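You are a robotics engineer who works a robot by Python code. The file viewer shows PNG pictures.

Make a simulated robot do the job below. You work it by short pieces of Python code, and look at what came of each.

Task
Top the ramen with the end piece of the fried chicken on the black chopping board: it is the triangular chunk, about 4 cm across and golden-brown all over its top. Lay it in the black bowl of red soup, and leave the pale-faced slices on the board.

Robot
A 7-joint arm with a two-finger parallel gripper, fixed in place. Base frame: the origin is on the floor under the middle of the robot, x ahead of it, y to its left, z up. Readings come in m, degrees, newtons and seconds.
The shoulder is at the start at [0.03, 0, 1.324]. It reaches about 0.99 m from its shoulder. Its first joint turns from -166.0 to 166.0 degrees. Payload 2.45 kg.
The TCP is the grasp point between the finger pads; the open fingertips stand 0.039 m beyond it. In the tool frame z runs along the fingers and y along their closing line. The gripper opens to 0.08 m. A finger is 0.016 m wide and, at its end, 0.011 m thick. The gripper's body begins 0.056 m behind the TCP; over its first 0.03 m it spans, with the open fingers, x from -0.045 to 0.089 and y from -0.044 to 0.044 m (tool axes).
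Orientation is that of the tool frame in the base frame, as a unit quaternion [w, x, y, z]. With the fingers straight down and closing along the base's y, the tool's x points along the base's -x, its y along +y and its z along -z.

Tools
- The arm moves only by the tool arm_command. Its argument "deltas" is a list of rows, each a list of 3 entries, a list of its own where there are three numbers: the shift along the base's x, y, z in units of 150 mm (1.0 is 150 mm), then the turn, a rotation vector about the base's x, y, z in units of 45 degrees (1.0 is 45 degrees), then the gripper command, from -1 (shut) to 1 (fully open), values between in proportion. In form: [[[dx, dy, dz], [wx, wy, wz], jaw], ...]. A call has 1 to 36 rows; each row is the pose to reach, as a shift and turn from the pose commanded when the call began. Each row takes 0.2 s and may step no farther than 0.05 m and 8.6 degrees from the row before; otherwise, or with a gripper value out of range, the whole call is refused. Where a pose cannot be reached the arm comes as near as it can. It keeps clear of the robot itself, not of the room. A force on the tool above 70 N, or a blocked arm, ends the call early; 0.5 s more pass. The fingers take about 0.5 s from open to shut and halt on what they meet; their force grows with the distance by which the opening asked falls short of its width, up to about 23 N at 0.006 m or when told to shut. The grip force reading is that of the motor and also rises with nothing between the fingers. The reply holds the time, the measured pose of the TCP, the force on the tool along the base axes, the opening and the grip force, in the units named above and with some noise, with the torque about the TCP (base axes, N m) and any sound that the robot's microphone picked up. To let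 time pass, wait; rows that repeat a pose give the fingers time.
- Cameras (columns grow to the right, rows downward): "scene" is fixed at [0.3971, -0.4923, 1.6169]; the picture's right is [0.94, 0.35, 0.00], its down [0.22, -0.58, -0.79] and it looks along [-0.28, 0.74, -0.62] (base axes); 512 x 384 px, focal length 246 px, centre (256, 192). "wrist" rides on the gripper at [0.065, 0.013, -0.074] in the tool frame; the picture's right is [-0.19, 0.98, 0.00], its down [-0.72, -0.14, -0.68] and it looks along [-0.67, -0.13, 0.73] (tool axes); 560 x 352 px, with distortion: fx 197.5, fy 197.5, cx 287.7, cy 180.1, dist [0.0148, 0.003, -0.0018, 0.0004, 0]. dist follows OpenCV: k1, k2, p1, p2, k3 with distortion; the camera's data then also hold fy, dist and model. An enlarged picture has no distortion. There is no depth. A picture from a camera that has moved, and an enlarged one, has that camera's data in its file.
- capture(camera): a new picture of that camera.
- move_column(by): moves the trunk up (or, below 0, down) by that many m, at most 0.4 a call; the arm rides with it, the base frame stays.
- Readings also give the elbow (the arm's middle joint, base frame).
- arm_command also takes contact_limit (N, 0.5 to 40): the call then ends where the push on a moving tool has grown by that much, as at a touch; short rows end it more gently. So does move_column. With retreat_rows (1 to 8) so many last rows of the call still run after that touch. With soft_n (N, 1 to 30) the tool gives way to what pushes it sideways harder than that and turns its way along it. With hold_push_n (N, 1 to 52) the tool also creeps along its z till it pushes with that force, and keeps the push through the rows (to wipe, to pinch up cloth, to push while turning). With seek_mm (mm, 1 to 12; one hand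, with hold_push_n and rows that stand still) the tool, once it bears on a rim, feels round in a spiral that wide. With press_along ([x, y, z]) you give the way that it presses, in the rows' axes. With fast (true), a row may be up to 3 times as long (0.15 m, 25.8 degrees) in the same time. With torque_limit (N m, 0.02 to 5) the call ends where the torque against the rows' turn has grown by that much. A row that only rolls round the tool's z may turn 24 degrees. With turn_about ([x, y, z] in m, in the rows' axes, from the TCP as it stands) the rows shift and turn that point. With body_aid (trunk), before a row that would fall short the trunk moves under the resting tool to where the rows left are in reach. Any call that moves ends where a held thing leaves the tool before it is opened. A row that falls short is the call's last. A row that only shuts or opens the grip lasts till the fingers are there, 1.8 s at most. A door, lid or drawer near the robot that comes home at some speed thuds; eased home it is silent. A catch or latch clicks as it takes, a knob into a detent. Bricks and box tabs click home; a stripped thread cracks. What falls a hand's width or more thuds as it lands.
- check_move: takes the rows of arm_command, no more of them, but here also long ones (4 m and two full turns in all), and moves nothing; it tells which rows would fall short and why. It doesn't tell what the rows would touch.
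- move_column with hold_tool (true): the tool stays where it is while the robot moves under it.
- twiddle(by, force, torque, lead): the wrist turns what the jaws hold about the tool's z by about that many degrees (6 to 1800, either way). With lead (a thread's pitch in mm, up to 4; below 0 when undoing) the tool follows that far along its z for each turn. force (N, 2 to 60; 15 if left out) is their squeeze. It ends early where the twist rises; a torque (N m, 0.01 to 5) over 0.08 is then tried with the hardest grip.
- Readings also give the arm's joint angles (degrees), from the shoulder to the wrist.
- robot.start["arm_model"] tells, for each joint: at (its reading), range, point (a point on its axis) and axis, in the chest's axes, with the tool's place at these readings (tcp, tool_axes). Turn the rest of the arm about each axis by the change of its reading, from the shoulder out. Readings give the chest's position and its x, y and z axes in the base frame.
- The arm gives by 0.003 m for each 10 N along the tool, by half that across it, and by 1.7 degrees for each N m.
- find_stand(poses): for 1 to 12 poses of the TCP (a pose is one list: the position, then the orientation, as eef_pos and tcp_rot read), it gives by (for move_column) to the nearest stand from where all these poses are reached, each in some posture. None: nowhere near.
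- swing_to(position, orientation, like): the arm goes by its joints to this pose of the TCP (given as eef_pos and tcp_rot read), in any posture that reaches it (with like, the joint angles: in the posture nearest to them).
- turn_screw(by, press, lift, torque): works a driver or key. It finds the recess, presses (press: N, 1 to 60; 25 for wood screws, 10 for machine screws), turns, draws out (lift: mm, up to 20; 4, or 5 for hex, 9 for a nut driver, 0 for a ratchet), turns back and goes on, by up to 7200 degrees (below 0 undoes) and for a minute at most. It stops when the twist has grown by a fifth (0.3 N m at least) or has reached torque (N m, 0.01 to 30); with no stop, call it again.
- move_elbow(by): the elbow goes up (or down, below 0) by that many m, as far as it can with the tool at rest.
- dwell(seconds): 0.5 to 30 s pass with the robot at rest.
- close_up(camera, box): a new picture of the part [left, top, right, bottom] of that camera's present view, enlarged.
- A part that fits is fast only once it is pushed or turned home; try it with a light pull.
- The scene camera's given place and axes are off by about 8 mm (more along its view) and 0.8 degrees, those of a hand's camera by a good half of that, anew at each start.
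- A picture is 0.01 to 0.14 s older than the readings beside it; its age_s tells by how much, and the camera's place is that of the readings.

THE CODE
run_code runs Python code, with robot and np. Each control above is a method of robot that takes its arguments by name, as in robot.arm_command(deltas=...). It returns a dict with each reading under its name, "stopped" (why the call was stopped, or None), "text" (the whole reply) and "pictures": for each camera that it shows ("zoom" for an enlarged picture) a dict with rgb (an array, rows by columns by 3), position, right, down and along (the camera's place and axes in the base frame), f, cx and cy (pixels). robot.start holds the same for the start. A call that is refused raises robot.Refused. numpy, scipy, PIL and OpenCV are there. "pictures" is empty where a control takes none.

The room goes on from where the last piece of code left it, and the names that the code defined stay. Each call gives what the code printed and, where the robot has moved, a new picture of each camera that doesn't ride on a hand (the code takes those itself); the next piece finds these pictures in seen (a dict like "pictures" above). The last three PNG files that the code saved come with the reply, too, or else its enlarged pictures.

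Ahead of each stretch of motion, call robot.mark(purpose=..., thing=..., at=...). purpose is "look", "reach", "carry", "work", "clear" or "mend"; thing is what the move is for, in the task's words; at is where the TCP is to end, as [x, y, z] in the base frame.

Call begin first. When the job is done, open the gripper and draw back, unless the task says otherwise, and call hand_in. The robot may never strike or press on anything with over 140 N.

Request:
begin()

```text
The code runs in /workdir/runs/start0.
time: 0.0
eef_pos: [0.2019, 0.3543, 1.1901]
tcp_rot: [0.0, 0.0, 1.0, 0.0]
wrist_force: [0.0, 1.1, -0.3]
ft_torque: [-0.01, 0.0, 0.0]
width: 0.0799
finger_force: 0.0
joint angles: [-57.4, 18.7, 7.6, 130.4, -4.7, 31.1, 68.6]
elbow: [0.1139, 0.1435, 1.6958]
trunk travel left (down, up): [-0.353, 0.187]
chest position: [-0.0005, 0.0003, 1.324]
chest axes: [[1.0, -0.0002, -0.0002], [0.0002, 1.0, -0.0001], [0.0002, 0.0001, 1.0]]
at 0 s; pictures: scene
```

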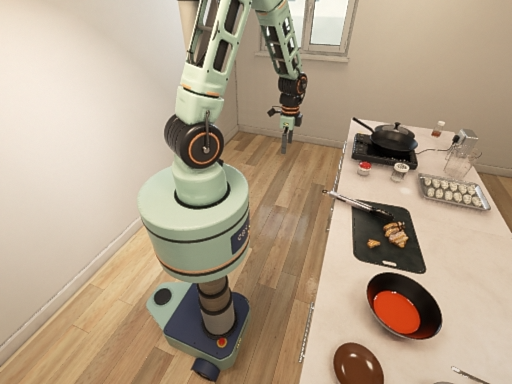

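```python
import numpy as np, cv2
from PIL import Image
print(robot.start.keys())
for k,v in robot.start.items():
    if k not in('pictures','text'): print(k,v)
p=robot.start['pictures']['scene']
print({k:v for k,v in p.items() if k!='rgb'})
a=robot.close_up(camera='scene',box=[340,190,440,280])
b=robot.close_up(camera='scene',box=[320,250,470,384])
w=robot.capture(camera='wrist')
Image.fromarray(a['pictures']['zoom']['rgb']).save('a.png')
Image.fromarray(b['pictures']['zoom']['rgb']).save('b.png')
Image.fromarray(w['pictures']['wrist']['rgb']).save('w.png')
print({k:v for k,v in a['pictures']['zoom'].items() if k!='rgb'}, a['pictures']['zoom']['rgb'].shape)
print({k:v for k,v in w['pictures']['wrist'].items() if k!='rgb'})
```

```text
dict_keys(['stopped', 'text', 'time', 'eef_pos', 'tcp_rot', 'wrist_force', 'ft_torque', 'width', 'finger_force', 'joint angles', 'elbow', 'trunk travel left (down, up)', 'chest position', 'chest axes', 'pictures', 'arm_model'])
stopped None
time 0.0
eef_pos [0.2019, 0.3543, 1.1901]
tcp_rot [0.0, 0.0, 1.0, 0.0]
wrist_force [0.0, 1.1, -0.3]
ft_torque [-0.01, 0.0, 0.0]
width 0.0799
finger_force 0.0
joint angles [-57.4, 18.7, 7.6, 130.4, -4.7, 31.1, 68.6]
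elbow [0.1139, 0.1435, 1.6958]
trunk travel left (down, up) [-0.353, 0.187]
chest position [-0.0005, 0.0003, 1.324]
chest axes [[1.0, -0.0002, -0.0002], [0.0002, 1.0, -0.0001], [0.0002, 0.0001, 1.0]]
arm_model {'at': [-57.37, 18.72, 7.6, 130.39, -4.7, 31.11, 68.61], 'range': [[-164.0, 164.0], [-84.0, 118.0], [-147.0, 147.0], [2.0, 147.0], [-164.0, 164.0], [-115.0, 115.0], [-172.0, 172.0]], 'point': [[0.0297, -0.0002, -0.1728], [0.0297, -0.0002, 0.0003], [0.0507, 0.0327, 0.1155], [0.1154, 0.1434, 0.3719], [0.1533, 0.2314, 0.2897], [0.2014, 0.3539, 0.0718], [0.2014, 0.354, 0.0018]], 'axis': [[0.0002, 0.0001, -1.0], [-0.8422, 0.5392, -0.0001], [0.1728, 0.2701, 0.9472], [-0.9023, 0.429, 0.0423], [0.1888, 0.4815, -0.8559], [-0.931, 0.3649, -0.0001], [0.0003, 0.0004, -1.0]], 'slides': [False, False, False, False, False, False, False], 'tcp': [0.2015, 0.354, -0.1318], 'tool_axes': [[-1.0, 0.0002, -0.0003], [0.0002, 1.0, 0.0004], [0.0003, 0.0004, -1.0]]}
{'position': array([ 0.3971, -0.4923,  1.6169]), 'right': array([0.9366, 0.3504, 0.    ]), 'down': array([ 0.217 , -0.58  , -0.7852]), 'along': array([-0.2752,  0.7354, -0.6193]), 'f': 245.9, 'cx': 256.0, 'cy': 192.0, 'age_s': 0.102}
{'position': array([ 0.3971, -0.4923,  1.6169]), 'right': array([0.9366, 0.3504, 0.    ]), 'down': array([ 0.217 , -0.58  , -0.7852]), 'along': array([-0.2752,  0.7354, -0.6193]), 'f': 1049.3, 'cx': -315.7, 'cy': 8.5, 'age_s': 0.102} (384, 512, 3)
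{'position': array([0.1375, 0.3666, 1.2648]), 'right': array([1.941e-01, 9.810e-01, 6.000e-04]), 'down': array([ 0.7184, -0.1425,  0.6809]), 'along': array([ 0.668 , -0.1317, -0.7325]), 'f': 197.5, 'cx': 287.7, 'cy': 180.1, 'fy': 197.5, 'dist': array([ 0.0148,  0.003 , -0.0018,  0.0004,  0.    ]), 'model': 'radial', 'age_s': 0.083}
at 0 s; pictures: a.png, b.png, w.png
```

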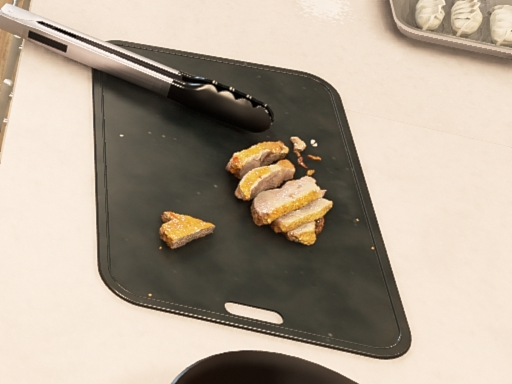

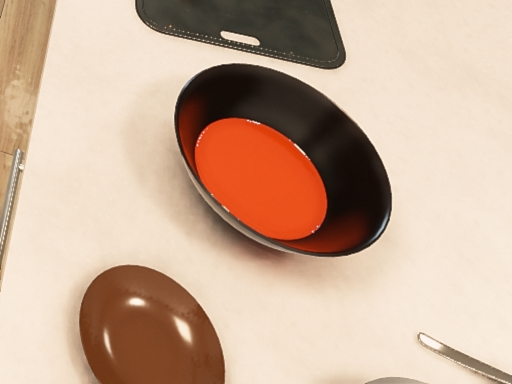

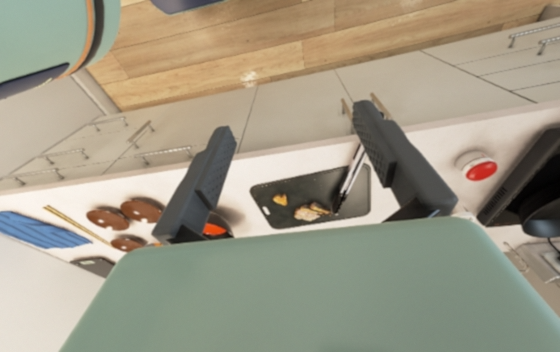

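```python
a=robot.close_up(camera='scene',box=[360,224,420,258])
b=robot.close_up(camera='wrist',box=[240,150,380,240])
c=robot.close_up(camera='scene',box=[362,234,386,254])
A=a['pictures']['zoom'];B=b['pictures']['zoom'];C=c['pictures']['zoom']
Image.fromarray(A['rgb']).save('a.png')
Image.fromarray(B['rgb']).save('b.png')
Image.fromarray(C['rgb']).save('c.png')
for P in (A,B,C): print({k:v for k,v in P.items() if k!='rgb'}, P['rgb'].shape)
```

```text
{'position': array([ 0.3971, -0.4923,  1.6169]), 'right': array([0.9366, 0.3504, 0.    ]), 'down': array([ 0.217 , -0.58  , -0.7852]), 'along': array([-0.2752,  0.7354, -0.6193]), 'f': 2098.7, 'cx': -887.5, 'cy': -226.1, 'age_s': 0.102} (384, 512, 3)
{'position': array([0.1375, 0.3666, 1.2648]), 'right': array([1.941e-01, 9.810e-01, 6.000e-04]), 'down': array([ 0.7184, -0.1425,  0.6809]), 'along': array([ 0.668 , -0.1317, -0.7325]), 'f': 769.0, 'cx': 193.6, 'cy': 116.8, 'age_s': 0.083} (350, 560, 3)
{'position': array([ 0.3971, -0.4923,  1.6169]), 'right': array([0.9366, 0.3504, 0.    ]), 'down': array([ 0.217 , -0.58  , -0.7852]), 'along': array([-0.2752,  0.7354, -0.6193]), 'f': 3935.1, 'cx': -1632.0, 'cy': -640.0, 'age_s': 0.102} (384, 512, 3)
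at 0 s; pictures: a.png, b.png, c.png
```

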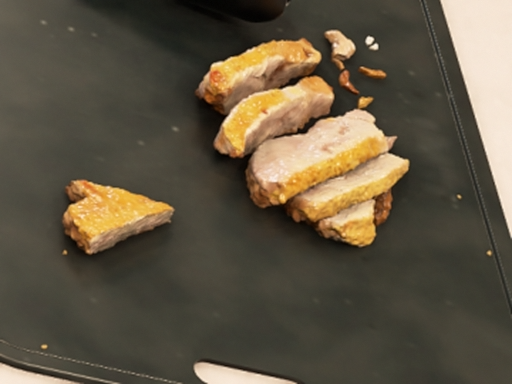

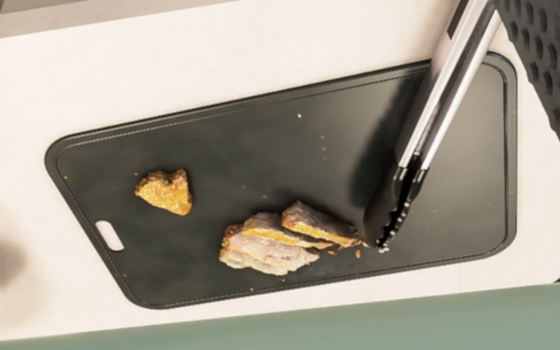

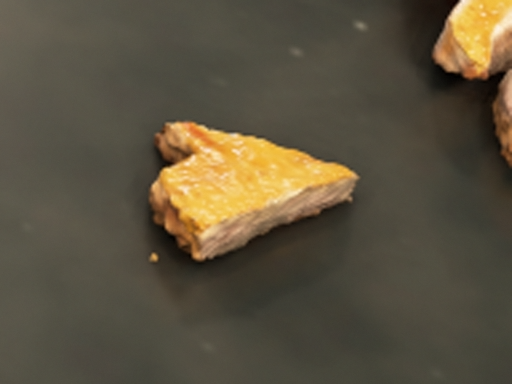

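```python
def ray(P,u,v):
    x=(u-P['cx'])/P['f']; y=(v-P['cy'])/P.get('fy',P['f'])
    if 'dist' in P and P['dist'] is not None:
        K=np.array([[P['f'],0,P['cx']],[0,P.get('fy',P['f']),P['cy']],[0,0,1.]])
        x,y=cv2.undistortPoints(np.array([[[u,v]]],float),K,np.array(P['dist'],float))[0,0]
    d=x*np.array(P['right'])+y*np.array(P['down'])+np.array(P['along'])
    return np.array(P['position']),d/np.linalg.norm(d)
def tri(*rs):
    M=np.zeros((3,3));b=np.zeros(3)
    for o,d in rs:
        Q=np.eye(3)-np.outer(d,d);M+=Q;b+=Q@o
    p=np.linalg.solve(M,b)
    return p,[float(np.linalg.norm(np.cross(p-o,d))) for o,d in rs]
def onz(P,u,v,z):
    o,d=ray(P,u,v);return o+d*(z-o[2])/d[2]
def proj(P,p):
    q=np.array(p)-P['position'];z=q@P['along']
    return np.array([P['cx']+P['f']*(q@P['right'])/z,P['cy']+P['f']*(q@P['down'])/z])
np.set_printoptions(precision=4,suppress=True)
for n,pa,pb in [('crumb',(65,252),(137,174)),('crumb2',(44,346),(66,177)),('crumb3',(490,253),(253,289)),('white',(371,43),(383,249)),('tip',(173,209),(186,214)),('piece',(115,210),(165,192))]:
    print(n,tri(ray(A,*pa),ray(B,*pb)))
```

```text
crumb (array([0.583 , 0.2366, 0.8453]), [0.008097235458953304, 0.008097235458953328])
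crumb2 (array([0.5752, 0.1792, 0.8451]), [0.007953747630177845, 0.007953747630178233])
crumb3 (array([0.7668, 0.3055, 0.842 ]), [0.008876882590316819, 0.008876882590316814])
white (array([0.7266, 0.4303, 0.8437]), [0.009665422458156344, 0.00966542245815647])
tip (array([0.6263, 0.2684, 0.8571]), [0.00829585135680085, 0.00829585135680072])
piece (array([0.5998, 0.2575, 0.8562]), [0.010266008841710826, 0.010266008841710927])
at 0 s; pictures: none, as the robot has not moved
```

```python
def topview(P,cx,cy,z,half=0.05,n=500):
    # image: up = +x, left = +y
    g=np.linspace(half,-half,n)
    X,Y=np.meshgrid(cx+g,cy+g,indexing='ij')
    Q=np.stack([X,Y,np.full_like(X,z)],-1)-P['position']
    zz=Q@P['along'];x=(Q@P['right'])/zz;y=(Q@P['down'])/zz
    if P.get('dist') is not None:
        k1,k2,p1,p2,k3=P['dist'];r2=x*x+y*y;s=1+k1*r2+k2*r2**2+k3*r2**3
        x,y=x*s+2*p1*x*y+p2*(r2+2*x*x),y*s+p1*(r2+2*y*y)+2*p2*x*y
    im=cv2.remap(P['rgb'],(P['cx']+P['f']*x).astype('f4'),(P['cy']+P.get('fy',P['f'])*y).astype('f4'),cv2.INTER_CUBIC)
    im=np.ascontiguousarray(im)
    step=0.01 if half<=0.06 else 0.05
    for t in np.arange(np.ceil((cx-half)/step)*step,cx+half,step):
        r=int((cx+half-t)/(2*half)*(n-1));cv2.line(im,(0,r),(8,r),(0,255,255),1);cv2.putText(im,'%.2f'%t,(10,r+4),0,0.35,(0,255,255))
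    for t in np.arange(np.ceil((cy-half)/step)*step,cy+half,step):
        r=int((cy+half-t)/(2*half)*(n-1));cv2.line(im,(r,0),(r,8),(0,255,255),1);cv2.putText(im,'%.2f'%t,(r-12,20),0,0.35,(0,255,255))
    return im
Image.fromarray(np.hstack([topview(A,0.6,0.257,0.857),topview(B,0.6,0.257,0.857)])).save('a.png')
S=robot.start['pictures']['scene']
d=robot.close_up(camera='scene',box=[355,262,455,350]);D=d['pictures']['zoom']
Image.fromarray(D['rgb']).save('b.png')
W0=w['pictures']['wrist']
e=robot.close_up(camera='wrist',box=[170,190,270,250]);E=e['pictures']['zoom']
Image.fromarray(E['rgb']).save('c.png')
```

```text
at 0 s; pictures: a.png, b.png, c.png
```

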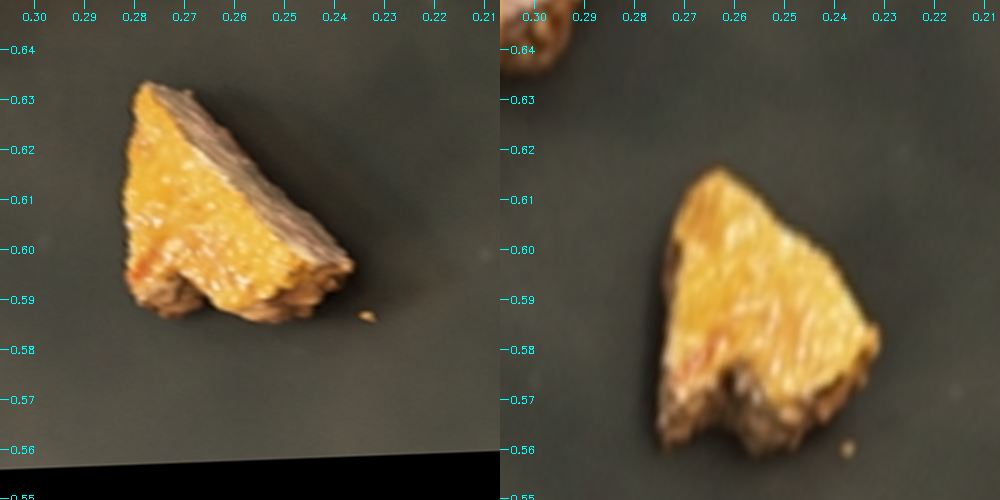

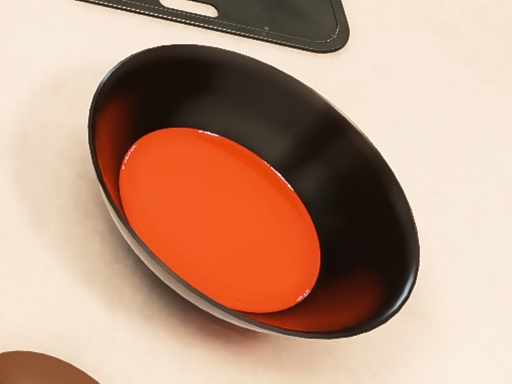

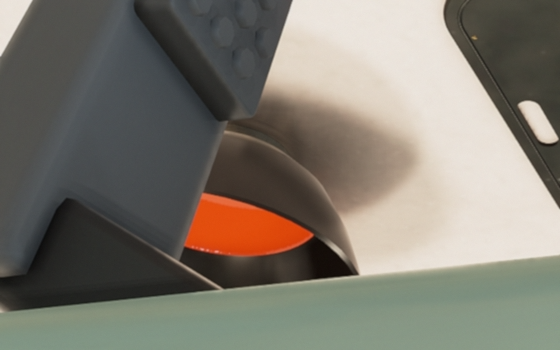

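```python
from scipy.spatial.transform import Rotation as R, Slerp
def q2R(q): return R.from_quat([q[1],q[2],q[3],q[0]])
R0=q2R([0,0,1,0])
def Ryaw(deg): return R.from_euler('z',deg,degrees=True)*R0
cmd={'p':np.array(robot.start['eef_pos']),'R':R0,'jaw':1.0}
def jaw_of(wd): return wd/0.04-1
def rows_to(p,Rt=None,jaw=None,n=None,vmax=0.04,wmax=7.0,path=None):
    p0,Rs,j0=cmd['p'],cmd['R'],cmd['jaw']
    Rt=Rs if Rt is None else Rt; jaw=j0 if jaw is None else jaw
    rv=(Rt*Rs.inv()).as_rotvec(degrees=True)
    L=np.linalg.norm(np.array(p)-p0)
    if n is None: n=int(max(2,np.ceil(1.57*L/vmax),np.ceil(1.57*np.linalg.norm(rv)/wmax)))
    rows=[]
    for i in range(1,n+1):
        s=0.5-0.5*np.cos(np.pi*i/n)
        d=(np.array(p)-p0)*s if path is None else path(s)-p0
        rows.append([(d/0.15).tolist(),(rv*s/45).tolist(),float(j0+(jaw-j0)*s)])
    return rows,Rt,jaw
def show(r):
    for k in ('stopped','time','eef_pos','tcp_rot','wrist_force','ft_torque','width','finger_force','joint angles','elbow'): print(k,r.get(k))
def go(p,Rt=None,jaw=None,n=None,vmax=0.04,path=None,**kw):
    rows,Rt,jaw=rows_to(p,Rt,jaw,n,vmax,path=path)
    r=robot.arm_command(deltas=rows,**kw)
    cmd.update(p=np.array(p,float),R=Rt,jaw=jaw)
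    show(r);return r
tgt=[0.595,0.255,0.985]
rows,_,_=rows_to(tgt,Ryaw(47),jaw_of(0.064))
print(len(rows),robot.check_move(deltas=rows)['text'])
```

```text
18 every row is in reach
at 0 s; pictures: scene
```

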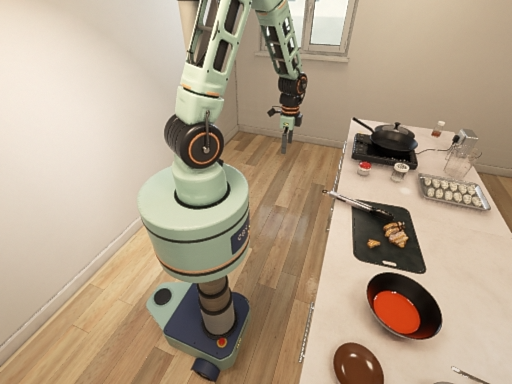

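```python
robot.mark(purpose='reach',thing='end piece of the fried chicken',at=tgt)
r1=go(tgt,Ryaw(47),jaw_of(0.064))
W1=robot.capture(camera='wrist')['pictures']['wrist']
Image.fromarray(W1['rgb']).resize((1120,704),Image.BICUBIC).save('w.png')
print({k:v for k,v in W1.items() if k!='rgb'})
```

```text
stopped None
time 4.5
eef_pos [0.5948, 0.2561, 0.986]
tcp_rot [0.0, -0.398, 0.918, 0.001]
wrist_force [-0.3, 0.3, 0.4]
ft_torque [0.04, 0.0, -0.01]
width 0.0641
finger_force 0.1
joint angles [-14.2, 63.3, 15.5, 83.7, -23.9, 36.1, -6.0]
elbow [0.3938, 0.0991, 1.4735]
{'position': array([0.5428, 0.217 , 1.0606]), 'right': array([-0.5837,  0.812 ,  0.0003]), 'down': array([0.5939, 0.4266, 0.6821]), 'along': array([ 0.5537,  0.3984, -0.7313]), 'f': 197.5, 'cx': 287.7, 'cy': 180.1, 'fy': 197.5, 'dist': array([ 0.0148,  0.003 , -0.0018,  0.0004,  0.    ]), 'model': 'radial', 'age_s': 0.093}
at 4 s; pictures: scene, w.png
```

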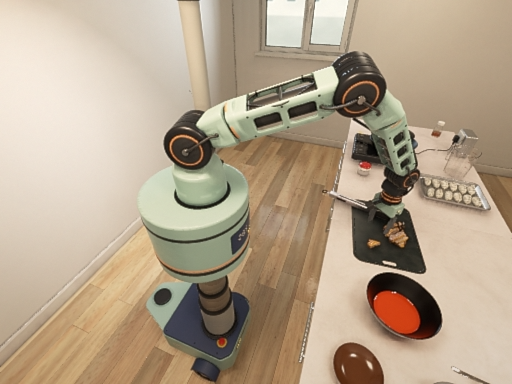

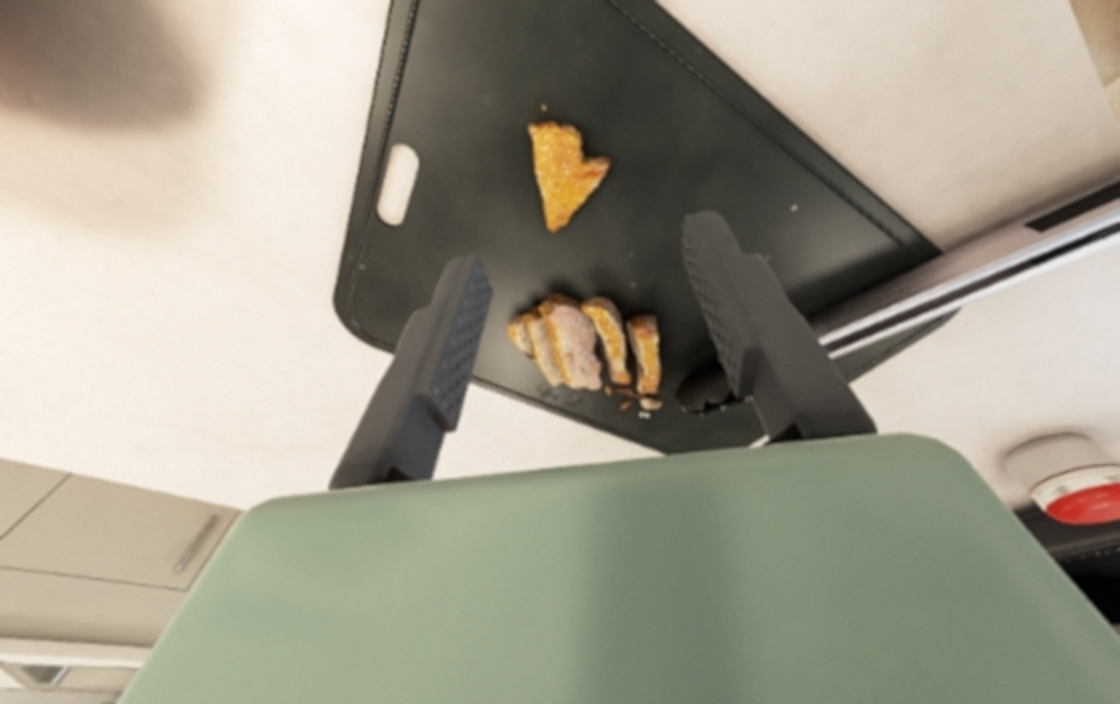

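```python
F=robot.close_up(camera='wrist',box=[225,35,345,125])['pictures']['zoom']
G=robot.close_up(camera='wrist',box=[160,20,440,220])['pictures']['zoom']
H=robot.close_up(camera='scene',box=[350,190,420,260])['pictures']['zoom']
Image.fromarray(F['rgb']).resize((1120,700),Image.BICUBIC).save('a.png')
Image.fromarray(G['rgb']).resize((1120,700),Image.BICUBIC).save('b.png')
Image.fromarray(H['rgb']).resize((1024,768),Image.BICUBIC).save('c.png')
for P in (F,G,H): print({k:v for k,v in P.items() if k!='rgb'}, P['rgb'].shape)
```

```text
{'position': array([0.5428, 0.217 , 1.0606]), 'right': array([-0.5837,  0.812 ,  0.0003]), 'down': array([0.5939, 0.4266, 0.6821]), 'along': array([ 0.5537,  0.3984, -0.7313]), 'f': 780.8, 'cx': 290.7, 'cy': 566.6, 'age_s': 0.093} (350, 560, 3)
{'position': array([0.5428, 0.217 , 1.0606]), 'right': array([-0.5837,  0.812 ,  0.0003]), 'down': array([0.5939, 0.4266, 0.6821]), 'along': array([ 0.5537,  0.3984, -0.7313]), 'f': 349.8, 'cx': 258.9, 'cy': 279.2, 'age_s': 0.093} (350, 560, 3)
{'position': array([ 0.3971, -0.4923,  1.6169]), 'right': array([0.9366, 0.3504, 0.    ]), 'down': array([ 0.217 , -0.58  , -0.7852]), 'along': array([-0.2752,  0.7354, -0.6193]), 'f': 1349.2, 'cx': -451.7, 'cy': 11.0, 'age_s': 0.078} (384, 512, 3)
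at 4 s; pictures: a.png, b.png, c.png
```

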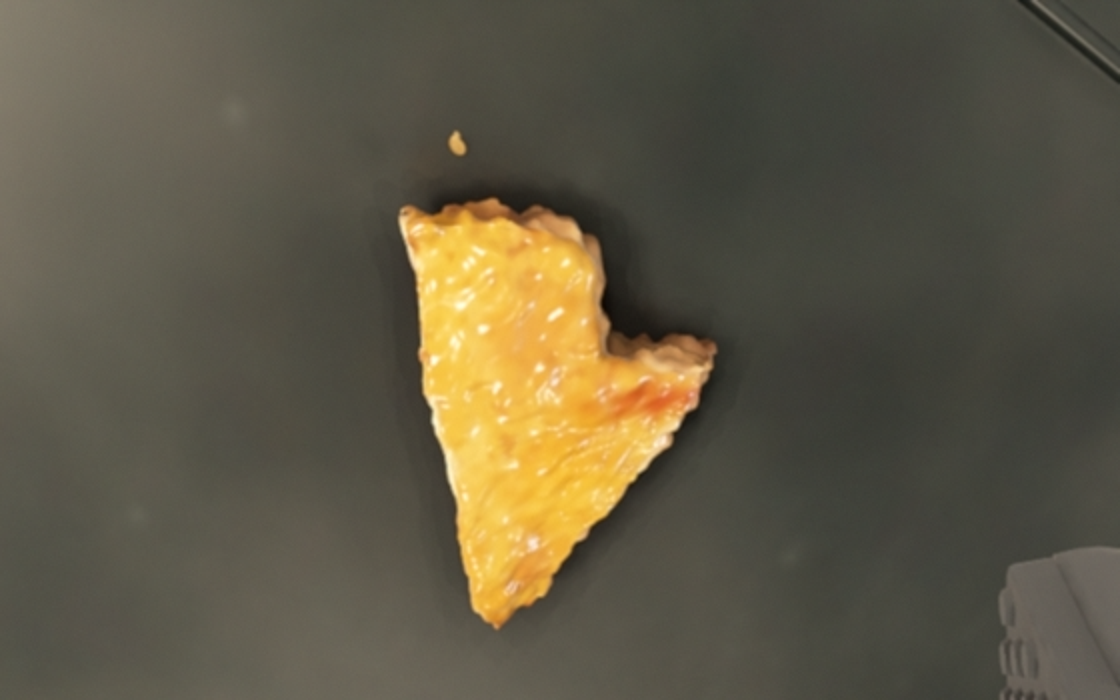

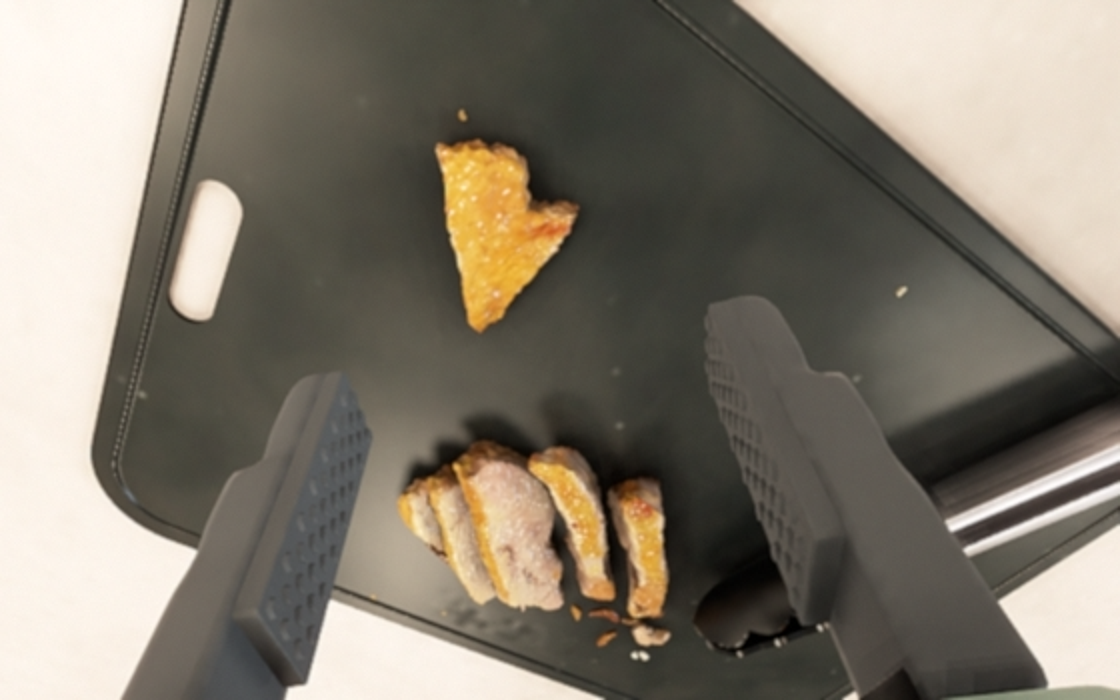

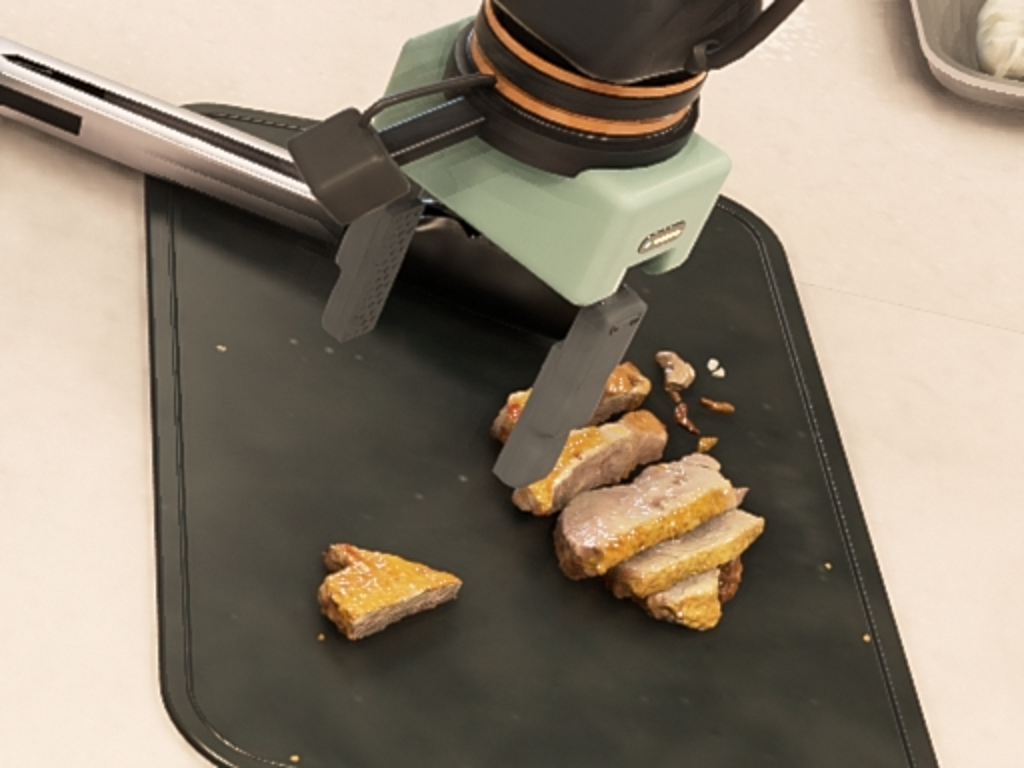

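```python
from scipy.optimize import least_squares
def pose(r): return np.array(r['eef_pos']),q2R(r['tcp_rot'])
views={'A':(A,None),'H':(H,None),'C':(C,None),'D':(D,None),'B':(B,pose(robot.start)),'E':(E,pose(robot.start)),'F':(F,pose(r1)),'G':(G,pose(r1))}
def corr(name,x):
    P,ps=views[name];Q=dict(P)
    if ps is None: dt=x[0:3];dR=R.from_rotvec(x[3:6])
    else: dt=ps[1].apply(x[6:9]);dR=R.from_rotvec(ps[1].apply(x[9:12]))
    Q['position']=P['position']+dt
    for k in('right','down','along'):Q[k]=dR.apply(P[k])
    return Q
h=lambda u,v:(u/2,v/2)
obs={'c1':[('A',(65,252)),('B',(137,174)),('F',h(457,143)),('H',h(321,637))],
'c2':[('A',(44,346)),('B',(66,177)),('H',h(294,758))],
'c3':[('A',(490,253)),('B',(253,289)),('H',h(867,638))],
'c4':[('B',(299,116)),('G',h(901,292)),('H',h(221,348))],
'wp':[('A',(371,43)),('B',(383,249)),('G',h(640,656)),('H',h(716,368))],
'cr':[('A',(365,102)),('G',h(576,613)),('H',h(707,444))],
'tip':[('A',(173,209)),('B',(186,214)),('F',h(497,626)),('C',(358,178))],
}
board=['c1','c2','c3','c4']
p1,R1=pose(r1)
known=[(p1+R1.apply([0,0.032+0.005,0.039]),[('H',h(343,332)),('G',h(738,305))]),
       (p1+R1.apply([0,-0.032-0.005,0.039]),[('H',h(519,478)),('G',h(333,390))])]
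def solve(known_sig=4.0):
    names=list(obs)
    x0=np.concatenate([np.zeros(12)]+[tri(*[ray(views[v][0],*uv) for v,uv in obs[n]])[0] for n in names]+[[0.845]])
    def res(x):
        out=list(x[0:3]/0.007)+list(x[3:6]/np.radians(0.6))+list(x[6:9]/0.004)+list(x[9:12]/np.radians(0.4))
        cams={v:corr(v,x) for v in views}
        for i,n in enumerate(names):
            p=x[12+3*i:15+3*i]
            for v,uv in obs[n]:
                s=max(1.0,cams[v]['f']*0.0012)
                out+=list((proj(cams[v],p)-uv)/s)
            if n in board: out.append((p[2]-x[-1]-0.0007)/0.0007)
        for p,l in known:
            for v,uv in l: out+=list((proj(cams[v],p)-uv)/known_sig)
        return np.array(out)
    s=least_squares(res,x0,x_scale=0.01)
    cov=np.linalg.inv(s.jac.T@s.jac);sd=np.sqrt(np.diag(cov))
    print('cost',s.cost,'scene',s.x[:3],np.degrees(s.x[3:6]),'wrist',s.x[6:9],np.degrees(s.x[9:12]))
    for i,n in enumerate(names): print(n,s.x[12+3*i:15+3*i],sd[12+3*i:15+3*i])
    print('board',s.x[-1],sd[-1]); print(np.round(s.fun,1))
    return s.x
X=solve(1000);X=solve(4)
zb=X[-1]
Image.fromarray(np.hstack([topview(corr('C',X),0.6,0.257,zb+0.012),topview(corr('F',X),0.6,0.257,zb+0.012)])).save('a.png')
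```

```text
cost 7.247513998280792 scene [-0.002   0.0008 -0.0025] [-0.4052 -0.2312  0.2201] wrist [-0.0013  0.0012 -0.0008] [ 0.0316 -0.7592 -0.0365]
c1 [0.5863 0.2326 0.8458] [0.0024 0.0024 0.0043]
c2 [0.5788 0.1761 0.8457] [0.0026 0.0026 0.0043]
c3 [0.7679 0.3027 0.8456] [0.0027 0.0024 0.0044]
c4 [0.5464 0.3697 0.846 ] [0.0021 0.0022 0.0043]
wp [0.7281 0.4273 0.8461] [0.0025 0.0022 0.0045]
cr [0.7208 0.3803 0.8482] [0.0031 0.0033 0.0051]
tip [0.6291 0.2669 0.8578] [0.0024 0.0023 0.0044]
board 0.8450644128482686 0.004310016575367414
[-0.3  0.1 -0.4 -0.7 -0.4  0.4 -0.3  0.3 -0.2  0.1 -1.9 -0.1 -0.   0.7
 -1.4  0.4  0.5  0.2  0.1  0.6  0.1 -0.2  0.1  0.   0.3 -0.1 -0.1 -0.1
 -0.  -0.3 -0.4  0.   0.2 -0.3 -0.3  0.2 -0.3  0.  -0.1  0.4  0.5  0.3
  0.2  0.3  0.1  0.5  0.5 -0.4 -0.2  0.3 -0.   0.1  0.   0.1 -0.   0.
  0.  -0.6  1.4 -0.5 -0.7 -0.3 -0.3 -1.   0.  -0.  -0.   0.   0.  -0.
 -0.   0. ]
cost 10.362879654852321 scene [-0.0003  0.0018 -0.0035] [-0.3357 -0.4669  0.3118] wrist [-0.0041 -0.0018 -0.003 ] [-0.1717 -0.7926 -0.3093]
c1 [0.5898 0.2335 0.8481] [0.0011 0.0012 0.0023]
c2 [0.5822 0.1769 0.848 ] [0.0013 0.0015 0.0023]
c3 [0.771  0.3043 0.848 ] [0.0015 0.0016 0.0024]
c4 [0.5494 0.3702 0.8485] [0.001  0.0013 0.0022]
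wp [0.7309 0.4287 0.8486] [0.0015 0.0016 0.0025]
cr [0.724  0.382  0.8502] [0.0021 0.0028 0.0036]
tip [0.6324 0.2679 0.8602] [0.0011 0.0012 0.0024]
board 0.8474469348562191 0.0022342677387869126
[-0.   0.3 -0.5 -0.6 -0.8  0.5 -1.  -0.4 -0.7 -0.4 -2.  -0.8  0.2  0.7
 -1.3  0.5  0.6  0.1  0.3  0.6  0.  -0.1  0.  -0.   0.3 -0.1 -0.1 -0.2
 -0.  -0.3 -0.3 -0.   0.2 -0.3 -0.2  0.3 -0.3 -0.2 -0.2  0.3  0.3  0.4
  0.1  0.2  0.2  0.4  0.2 -0.2 -0.2  0.2 -0.1  0.1  0.   0.2 -0.1  0.1
  0.2 -0.6  1.5 -0.4 -0.7 -0.4 -0.2 -1.1 -0.3  0.3 -0.3  1.5 -0.8  0.3
 -0.2 -0.1]
at 4 s; pictures: a.png
```

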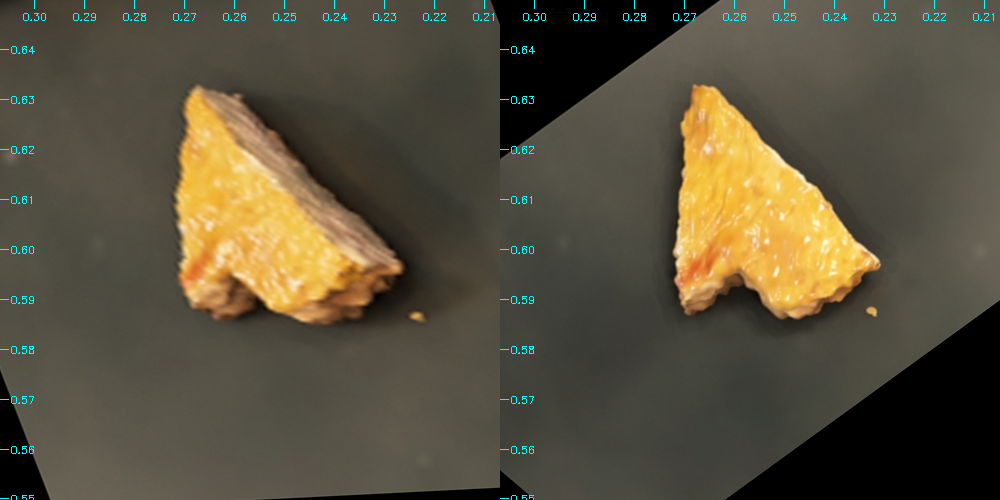

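```python
robot.mark(purpose='reach',thing='end piece of the fried chicken',at=[0.602,0.2585,0.889])
r2=go([0.602,0.258,0.915],Ryaw(45),jaw_of(0.056),n=7)
I=robot.close_up(camera='wrist',box=[200,70,380,190])['pictures']['zoom']
I2=robot.close_up(camera='wrist',box=[90,20,490,280])['pictures']['zoom']
J=robot.close_up(camera='scene',box=[350,210,410,260])['pictures']['zoom']
Image.fromarray(I['rgb']).resize((1120,700),Image.BICUBIC).save('a.png')
Image.fromarray(I2['rgb']).resize((1120,700),Image.BICUBIC).save('b.png')
Image.fromarray(J['rgb']).resize((1024,768),Image.BICUBIC).save('c.png')
```

```text
stopped None
time 6.6
eef_pos [0.601, 0.2582, 0.9167]
tcp_rot [-0.002, -0.384, 0.923, 0.001]
wrist_force [0.2, 0.6, -0.1]
ft_torque [0.0, 0.0, 0.01]
width 0.056
finger_force 0.0
joint angles [-15.6, 72.1, 13.8, 77.0, -23.9, 33.8, -5.0]
elbow [0.4121, 0.1174, 1.409]
at 7 s; pictures: scene, a.png, b.png, c.png
```

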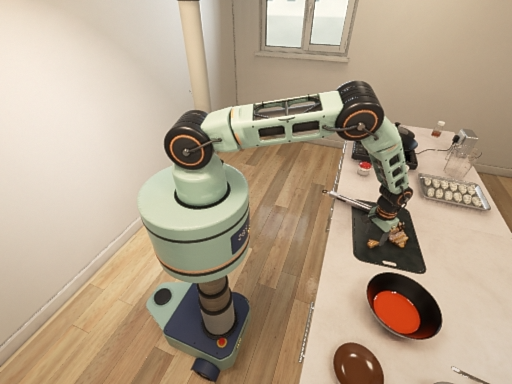

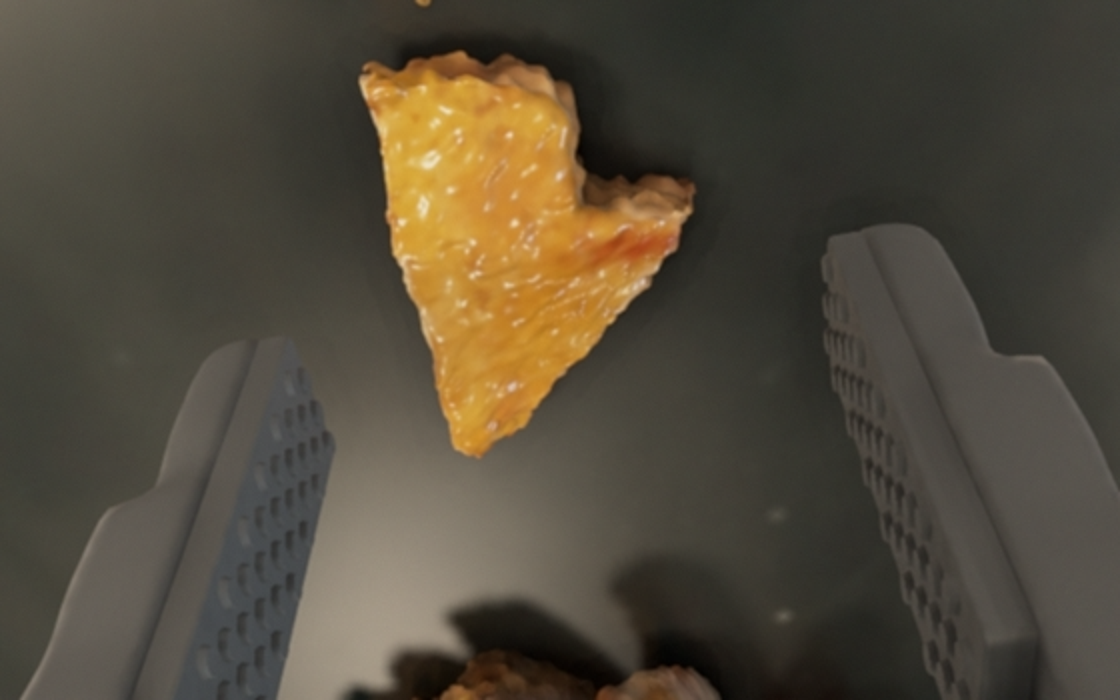

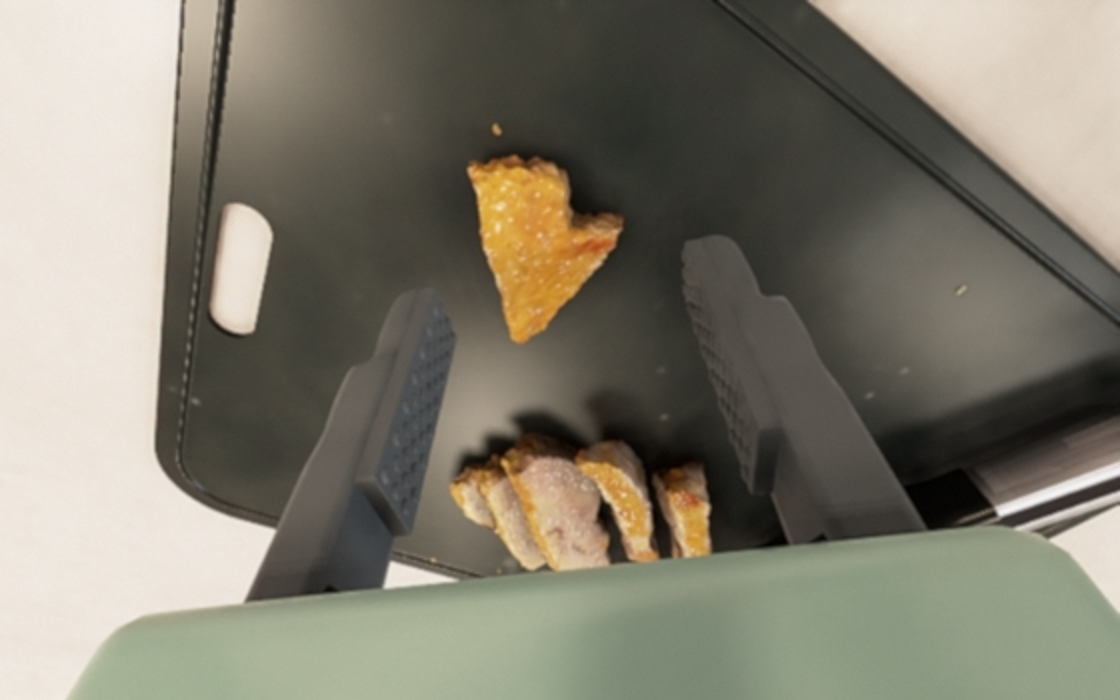

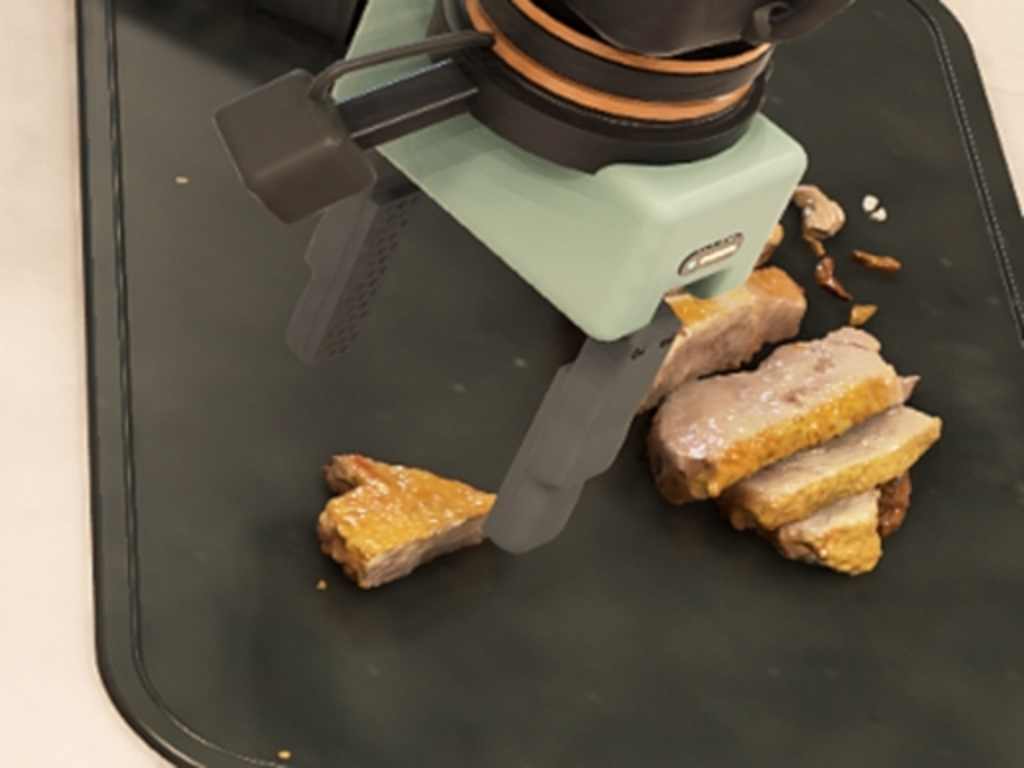

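```python
views.update({'I':(I,pose(r2)),'I2':(I2,pose(r2)),'J':(J,None)})
obs['c1']+=[('I2',h(497,129))];obs['c4']+=[('I2',h(961,290))];obs['c3']+=[('I2',h(434,561))]
obs['tip']+=[('I',h(476,456))]
obs['end']=[('F',h(405,210)),('I',h(367,68))]
obs['lobe']=[('F',h(716,346)),('I',h(694,187))]
obs['notch']=[('F',h(606,354)),('I',h(581,207))]
p2,R2=pose(r2)
known+= [(p2+R2.apply([0,0.028+0.005,0.039]),[('J',h(312,350))]),(p2+R2.apply([0,-0.028-0.005,0.039]),[('J',h(520,538))])]
X=solve(1000);X=solve(5)
zb=X[-1]
def draw_fingers(im,cx,cy,half,p,Rr,wd,n=500):
    for s in (1,-1):
        pts=[p+Rr.apply([a,s*(wd/2+b),0.039]) for a,b in [(-.008,0),(.008,0),(.008,.011),(-.008,.011)]]
        q=np.array([[(cy+half-t[1])/(2*half)*(n-1),(cx+half-t[0])/(2*half)*(n-1)] for t in pts]).astype(np.int32)
        cv2.polylines(im,[q],True,(0,255,0),1)
    return im
t1=draw_fingers(topview(corr('I',X),0.6,0.257,zb+0.012),0.6,0.257,0.05,p2,R2,0.056)
t2=draw_fingers(topview(corr('I',X),0.6,0.257,p2[2]-0.039),0.6,0.257,0.05,p2,R2,0.056)
Image.fromarray(np.hstack([t1,t2])).save('a.png')
Dc=corr('D',X)
rim=[(89,125),(100,82),(135,54),(185,44),(240,52),(300,80),(360,128),(400,185),(419,250),(408,300),(370,330),(320,338),(260,327),(200,300),(150,255),(110,195)]
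soup=[(120,180),(135,143),(175,128),(225,137),(280,175),(312,220),(320,260),(305,297),(262,312)]
def circ(P,pts,z):
    Q=np.array([onz(P,u,v,z)[:2] for u,v in pts])
    s=least_squares(lambda c:np.linalg.norm(Q-c[:2],axis=1)-c[2],[*Q.mean(0),0.08]);return s.x,np.abs(s.fun).max()
for z in (0.90,0.91,0.92,0.93,0.94,0.95): print('rim',z,circ(Dc,rim,z))
for z in (0.85,0.86,0.87,0.88,0.89): print('soup',z,circ(Dc,soup,z))
Ec=corr('E',X)
for z in (0.90,0.91,0.92,0.93,0.94,0.95):
    c,_=circ(Dc,rim,z)
    print(z,[round(float(np.linalg.norm(onz(Ec,u,v,z)[:2]-c[:2])-c[2]),4) for u,v in [(205,193),(260,207),(310,232),(345,260),(357,273)]])
for z in (0.85,0.86,0.87,0.88,0.89):
    c,_=circ(Dc,soup,z)
    print('soup',z,[round(float(np.linalg.norm(onz(Ec,u,v,z)[:2]-c[:2])-c[2]),4) for u,v in [(190,249),(240,256),(285,251),(312,238)]])
```

```text
cost 25.066441164404516 scene [-0.0027  0.0027 -0.0009] [-0.5621  0.0441  0.358 ] wrist [ 0.0007  0.0106 -0.0006] [ 0.9817 -0.2868  0.1372]
c1 [0.5799 0.2337 0.844 ] [0.0021 0.002  0.0041]
c2 [0.5731 0.1769 0.844 ] [0.0023 0.0022 0.0041]
c3 [0.7615 0.3029 0.8437] [0.0024 0.0021 0.0041]
c4 [0.5397 0.3705 0.8439] [0.0016 0.0017 0.004 ]
wp [0.7215 0.4281 0.8426] [0.0021 0.0019 0.0043]
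cr [0.7144 0.3809 0.8462] [0.0027 0.003  0.0049]
tip [0.6233 0.2683 0.855 ] [0.0021 0.0019 0.0041]
end [0.5883 0.2318 0.8497] [0.0026 0.002  0.0058]
lobe [0.5799 0.2735 0.8424] [0.0023 0.0019 0.0054]
notch [0.5864 0.2603 0.8535] [0.0024 0.0019 0.0052]
board 0.8431834973054869 0.004081331437540711
[-0.4  0.4 -0.1 -0.9  0.1  0.6  0.2  2.7 -0.2  2.5 -0.7  0.3 -0.3  0.4
 -1.5 -0.3  0.  -0.1 -0.3  0.3  0.5  1.1  0.1  0.1  0.1 -0.  -0.4  0.2
 -0.   0.2  0.1 -0.3 -0.7  1.7  0.3 -0.3  1.2 -1.5 -0.3 -0.2 -0.2  0.5
 -0.5  0.1  0.4 -0.2  0.8 -0.  -0.   0.7  0.8  1.9  0.7 -1.3 -0.4  0.7
  0.1 -0.1 -0.  -0.3  0.1 -0.2  0.1 -0.5  1.7 -0.9 -1.5 -1.  -0.3 -1.
  0.8  0.8 -1.1 -0.6  1.1  0.6 -0.3  0.1  0.3 -0.1 -0.8  0.   0.8 -0.1
  0.   0.  -0.   0.   0.   0.  -0.   0.   0.   0.   0.   0. ]
cost 39.78020488487052 scene [ 0.0032 -0.0003  0.0003] [-0.5537 -0.5019  0.7471] wrist [-0.0026  0.0028 -0.0051] [ 1.0455 -0.4158 -0.7015]
c1 [0.5883 0.2315 0.8478] [0.0011 0.0012 0.002 ]
c2 [0.5816 0.1743 0.8481] [0.0013 0.0014 0.002 ]
c3 [0.7697 0.3034 0.8477] [0.0014 0.0015 0.0021]
c4 [0.5459 0.3682 0.8476] [0.0009 0.0011 0.002 ]
wp [0.7287 0.4291 0.8459] [0.0014 0.0015 0.0024]
cr [0.7224 0.3824 0.8488] [0.002  0.0027 0.0033]
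tip [0.6315 0.2669 0.8588] [0.0011 0.0012 0.002 ]
end [0.5975 0.2298 0.851 ] [0.0016 0.0012 0.0044]
lobe [0.5884 0.2722 0.8431] [0.0013 0.0014 0.004 ]
notch [0.5952 0.2589 0.8546] [0.0014 0.0013 0.0037]
board 0.8470979748791709 0.001972646013627074
[ 0.5 -0.   0.  -0.9 -0.8  1.2 -0.6  0.7 -1.3  2.6 -1.  -1.8 -0.1  0.4
 -1.2 -0.1 -0.1 -0.5  0.   0.3  0.9  1.6  0.1  0.2  0.2  0.  -0.6  0.3
  0.   0.4  0.2 -0.2 -0.6  1.8  0.4 -0.2  1.2 -1.7 -0.2 -0.1  0.3  0.5
 -0.8 -0.6 -0.1 -0.5  1.  -0.2 -0.3  0.6  1.2  2.1  0.1 -1.5 -0.7  0.6
  0.2 -0.2 -0.  -0.4  0.2 -0.2  0.3 -0.5  1.9 -0.8 -1.9 -1.4  0.  -0.9
  1.2  1.  -1.8 -0.9  1.8  0.9 -0.4  0.1  0.3 -0.1 -1.1  0.1  1.1 -0.1
  0.3 -0.1 -1.9  2.4 -0.2 -0.  -0.7  0.3  0.5  0.5 -0.9  0.4]
rim 0.9 (array([0.6808, 0.0083, 0.1023]), np.float64(0.002257236177063443))
rim 0.91 (array([0.6769, 0.0014, 0.1009]), np.float64(0.0022257611445388875))
rim 0.92 (array([ 0.673 , -0.0056,  0.0995]), np.float64(0.0021942861268789554))
rim 0.93 (array([ 0.6691, -0.0126,  0.0981]), np.float64(0.0021628110945585838))
rim 0.94 (array([ 0.6652, -0.0196,  0.0966]), np.float64(0.0021313360627139427))
rim 0.95 (array([ 0.6613, -0.0266,  0.0952]), np.float64(0.002099861030520983))
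soup 0.85 (array([0.6788, 0.0047, 0.0653]), np.float64(0.0003698814936180794))
soup 0.86 (array([ 0.6752, -0.0018,  0.0644]), np.float64(0.00036506000168125274))
soup 0.87 (array([ 0.6715, -0.0083,  0.0636]), np.float64(0.0003602385085619553))
soup 0.88 (array([ 0.6679, -0.0148,  0.0627]), np.float64(0.00035541701547920496))
soup 0.89 (array([ 0.6643, -0.0212,  0.0619]), np.float64(0.00035059552229754765))
0.9 [-0.0537, -0.0673, -0.0644, -0.0438, -0.0318]
0.91 [-0.0424, -0.0481, -0.0464, -0.0342, -0.0258]
0.92 [-0.0273, -0.0283, -0.0272, -0.0206, -0.0154]
0.93 [-0.0099, -0.0082, -0.0074, -0.0045, -0.0018]
0.94 [0.0086, 0.0121, 0.0126, 0.013, 0.014]
0.95 [0.0277, 0.0323, 0.0327, 0.0315, 0.0312]
soup 0.85 [0.0615, 0.0516, 0.0356, 0.0184]
soup 0.86 [0.0419, 0.034, 0.0217, 0.0089]
soup 0.87 [0.0224, 0.0172, 0.01, 0.0032]
soup 0.88 [0.0032, 0.002, 0.0019, 0.0026]
soup 0.89 [-0.0154, -0.0102, -0.001, 0.0073]
at 7 s; pictures: a.png
```

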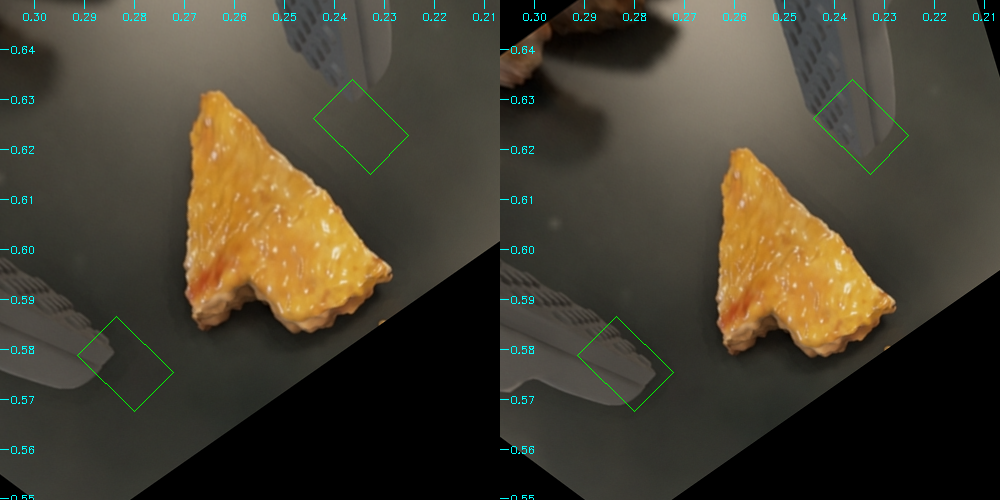

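```python
r3=go([0.602,0.258,0.888],n=5,contact_limit=3)
K=robot.close_up(camera='wrist',box=[200,70,380,190])['pictures']['zoom']
L=robot.close_up(camera='scene',box=[355,222,400,256])['pictures']['zoom']
Image.fromarray(K['rgb']).resize((1120,700),Image.BICUBIC).save('a.png')
Image.fromarray(L['rgb']).resize((1024,768),Image.BICUBIC).save('b.png')
```

```text
stopped None
time 8.3
eef_pos [0.6025, 0.2595, 0.8888]
tcp_rot [-0.002, -0.384, 0.923, 0.001]
wrist_force [0.3, 0.2, 0.5]
ft_torque [-0.03, -0.03, 0.0]
width 0.056
finger_force 0.1
joint angles [-16.1, 75.5, 13.3, 74.4, -24.1, 33.0, -5.1]
elbow [0.4144, 0.119, 1.3861]
at 8 s; pictures: scene, a.png, b.png
```

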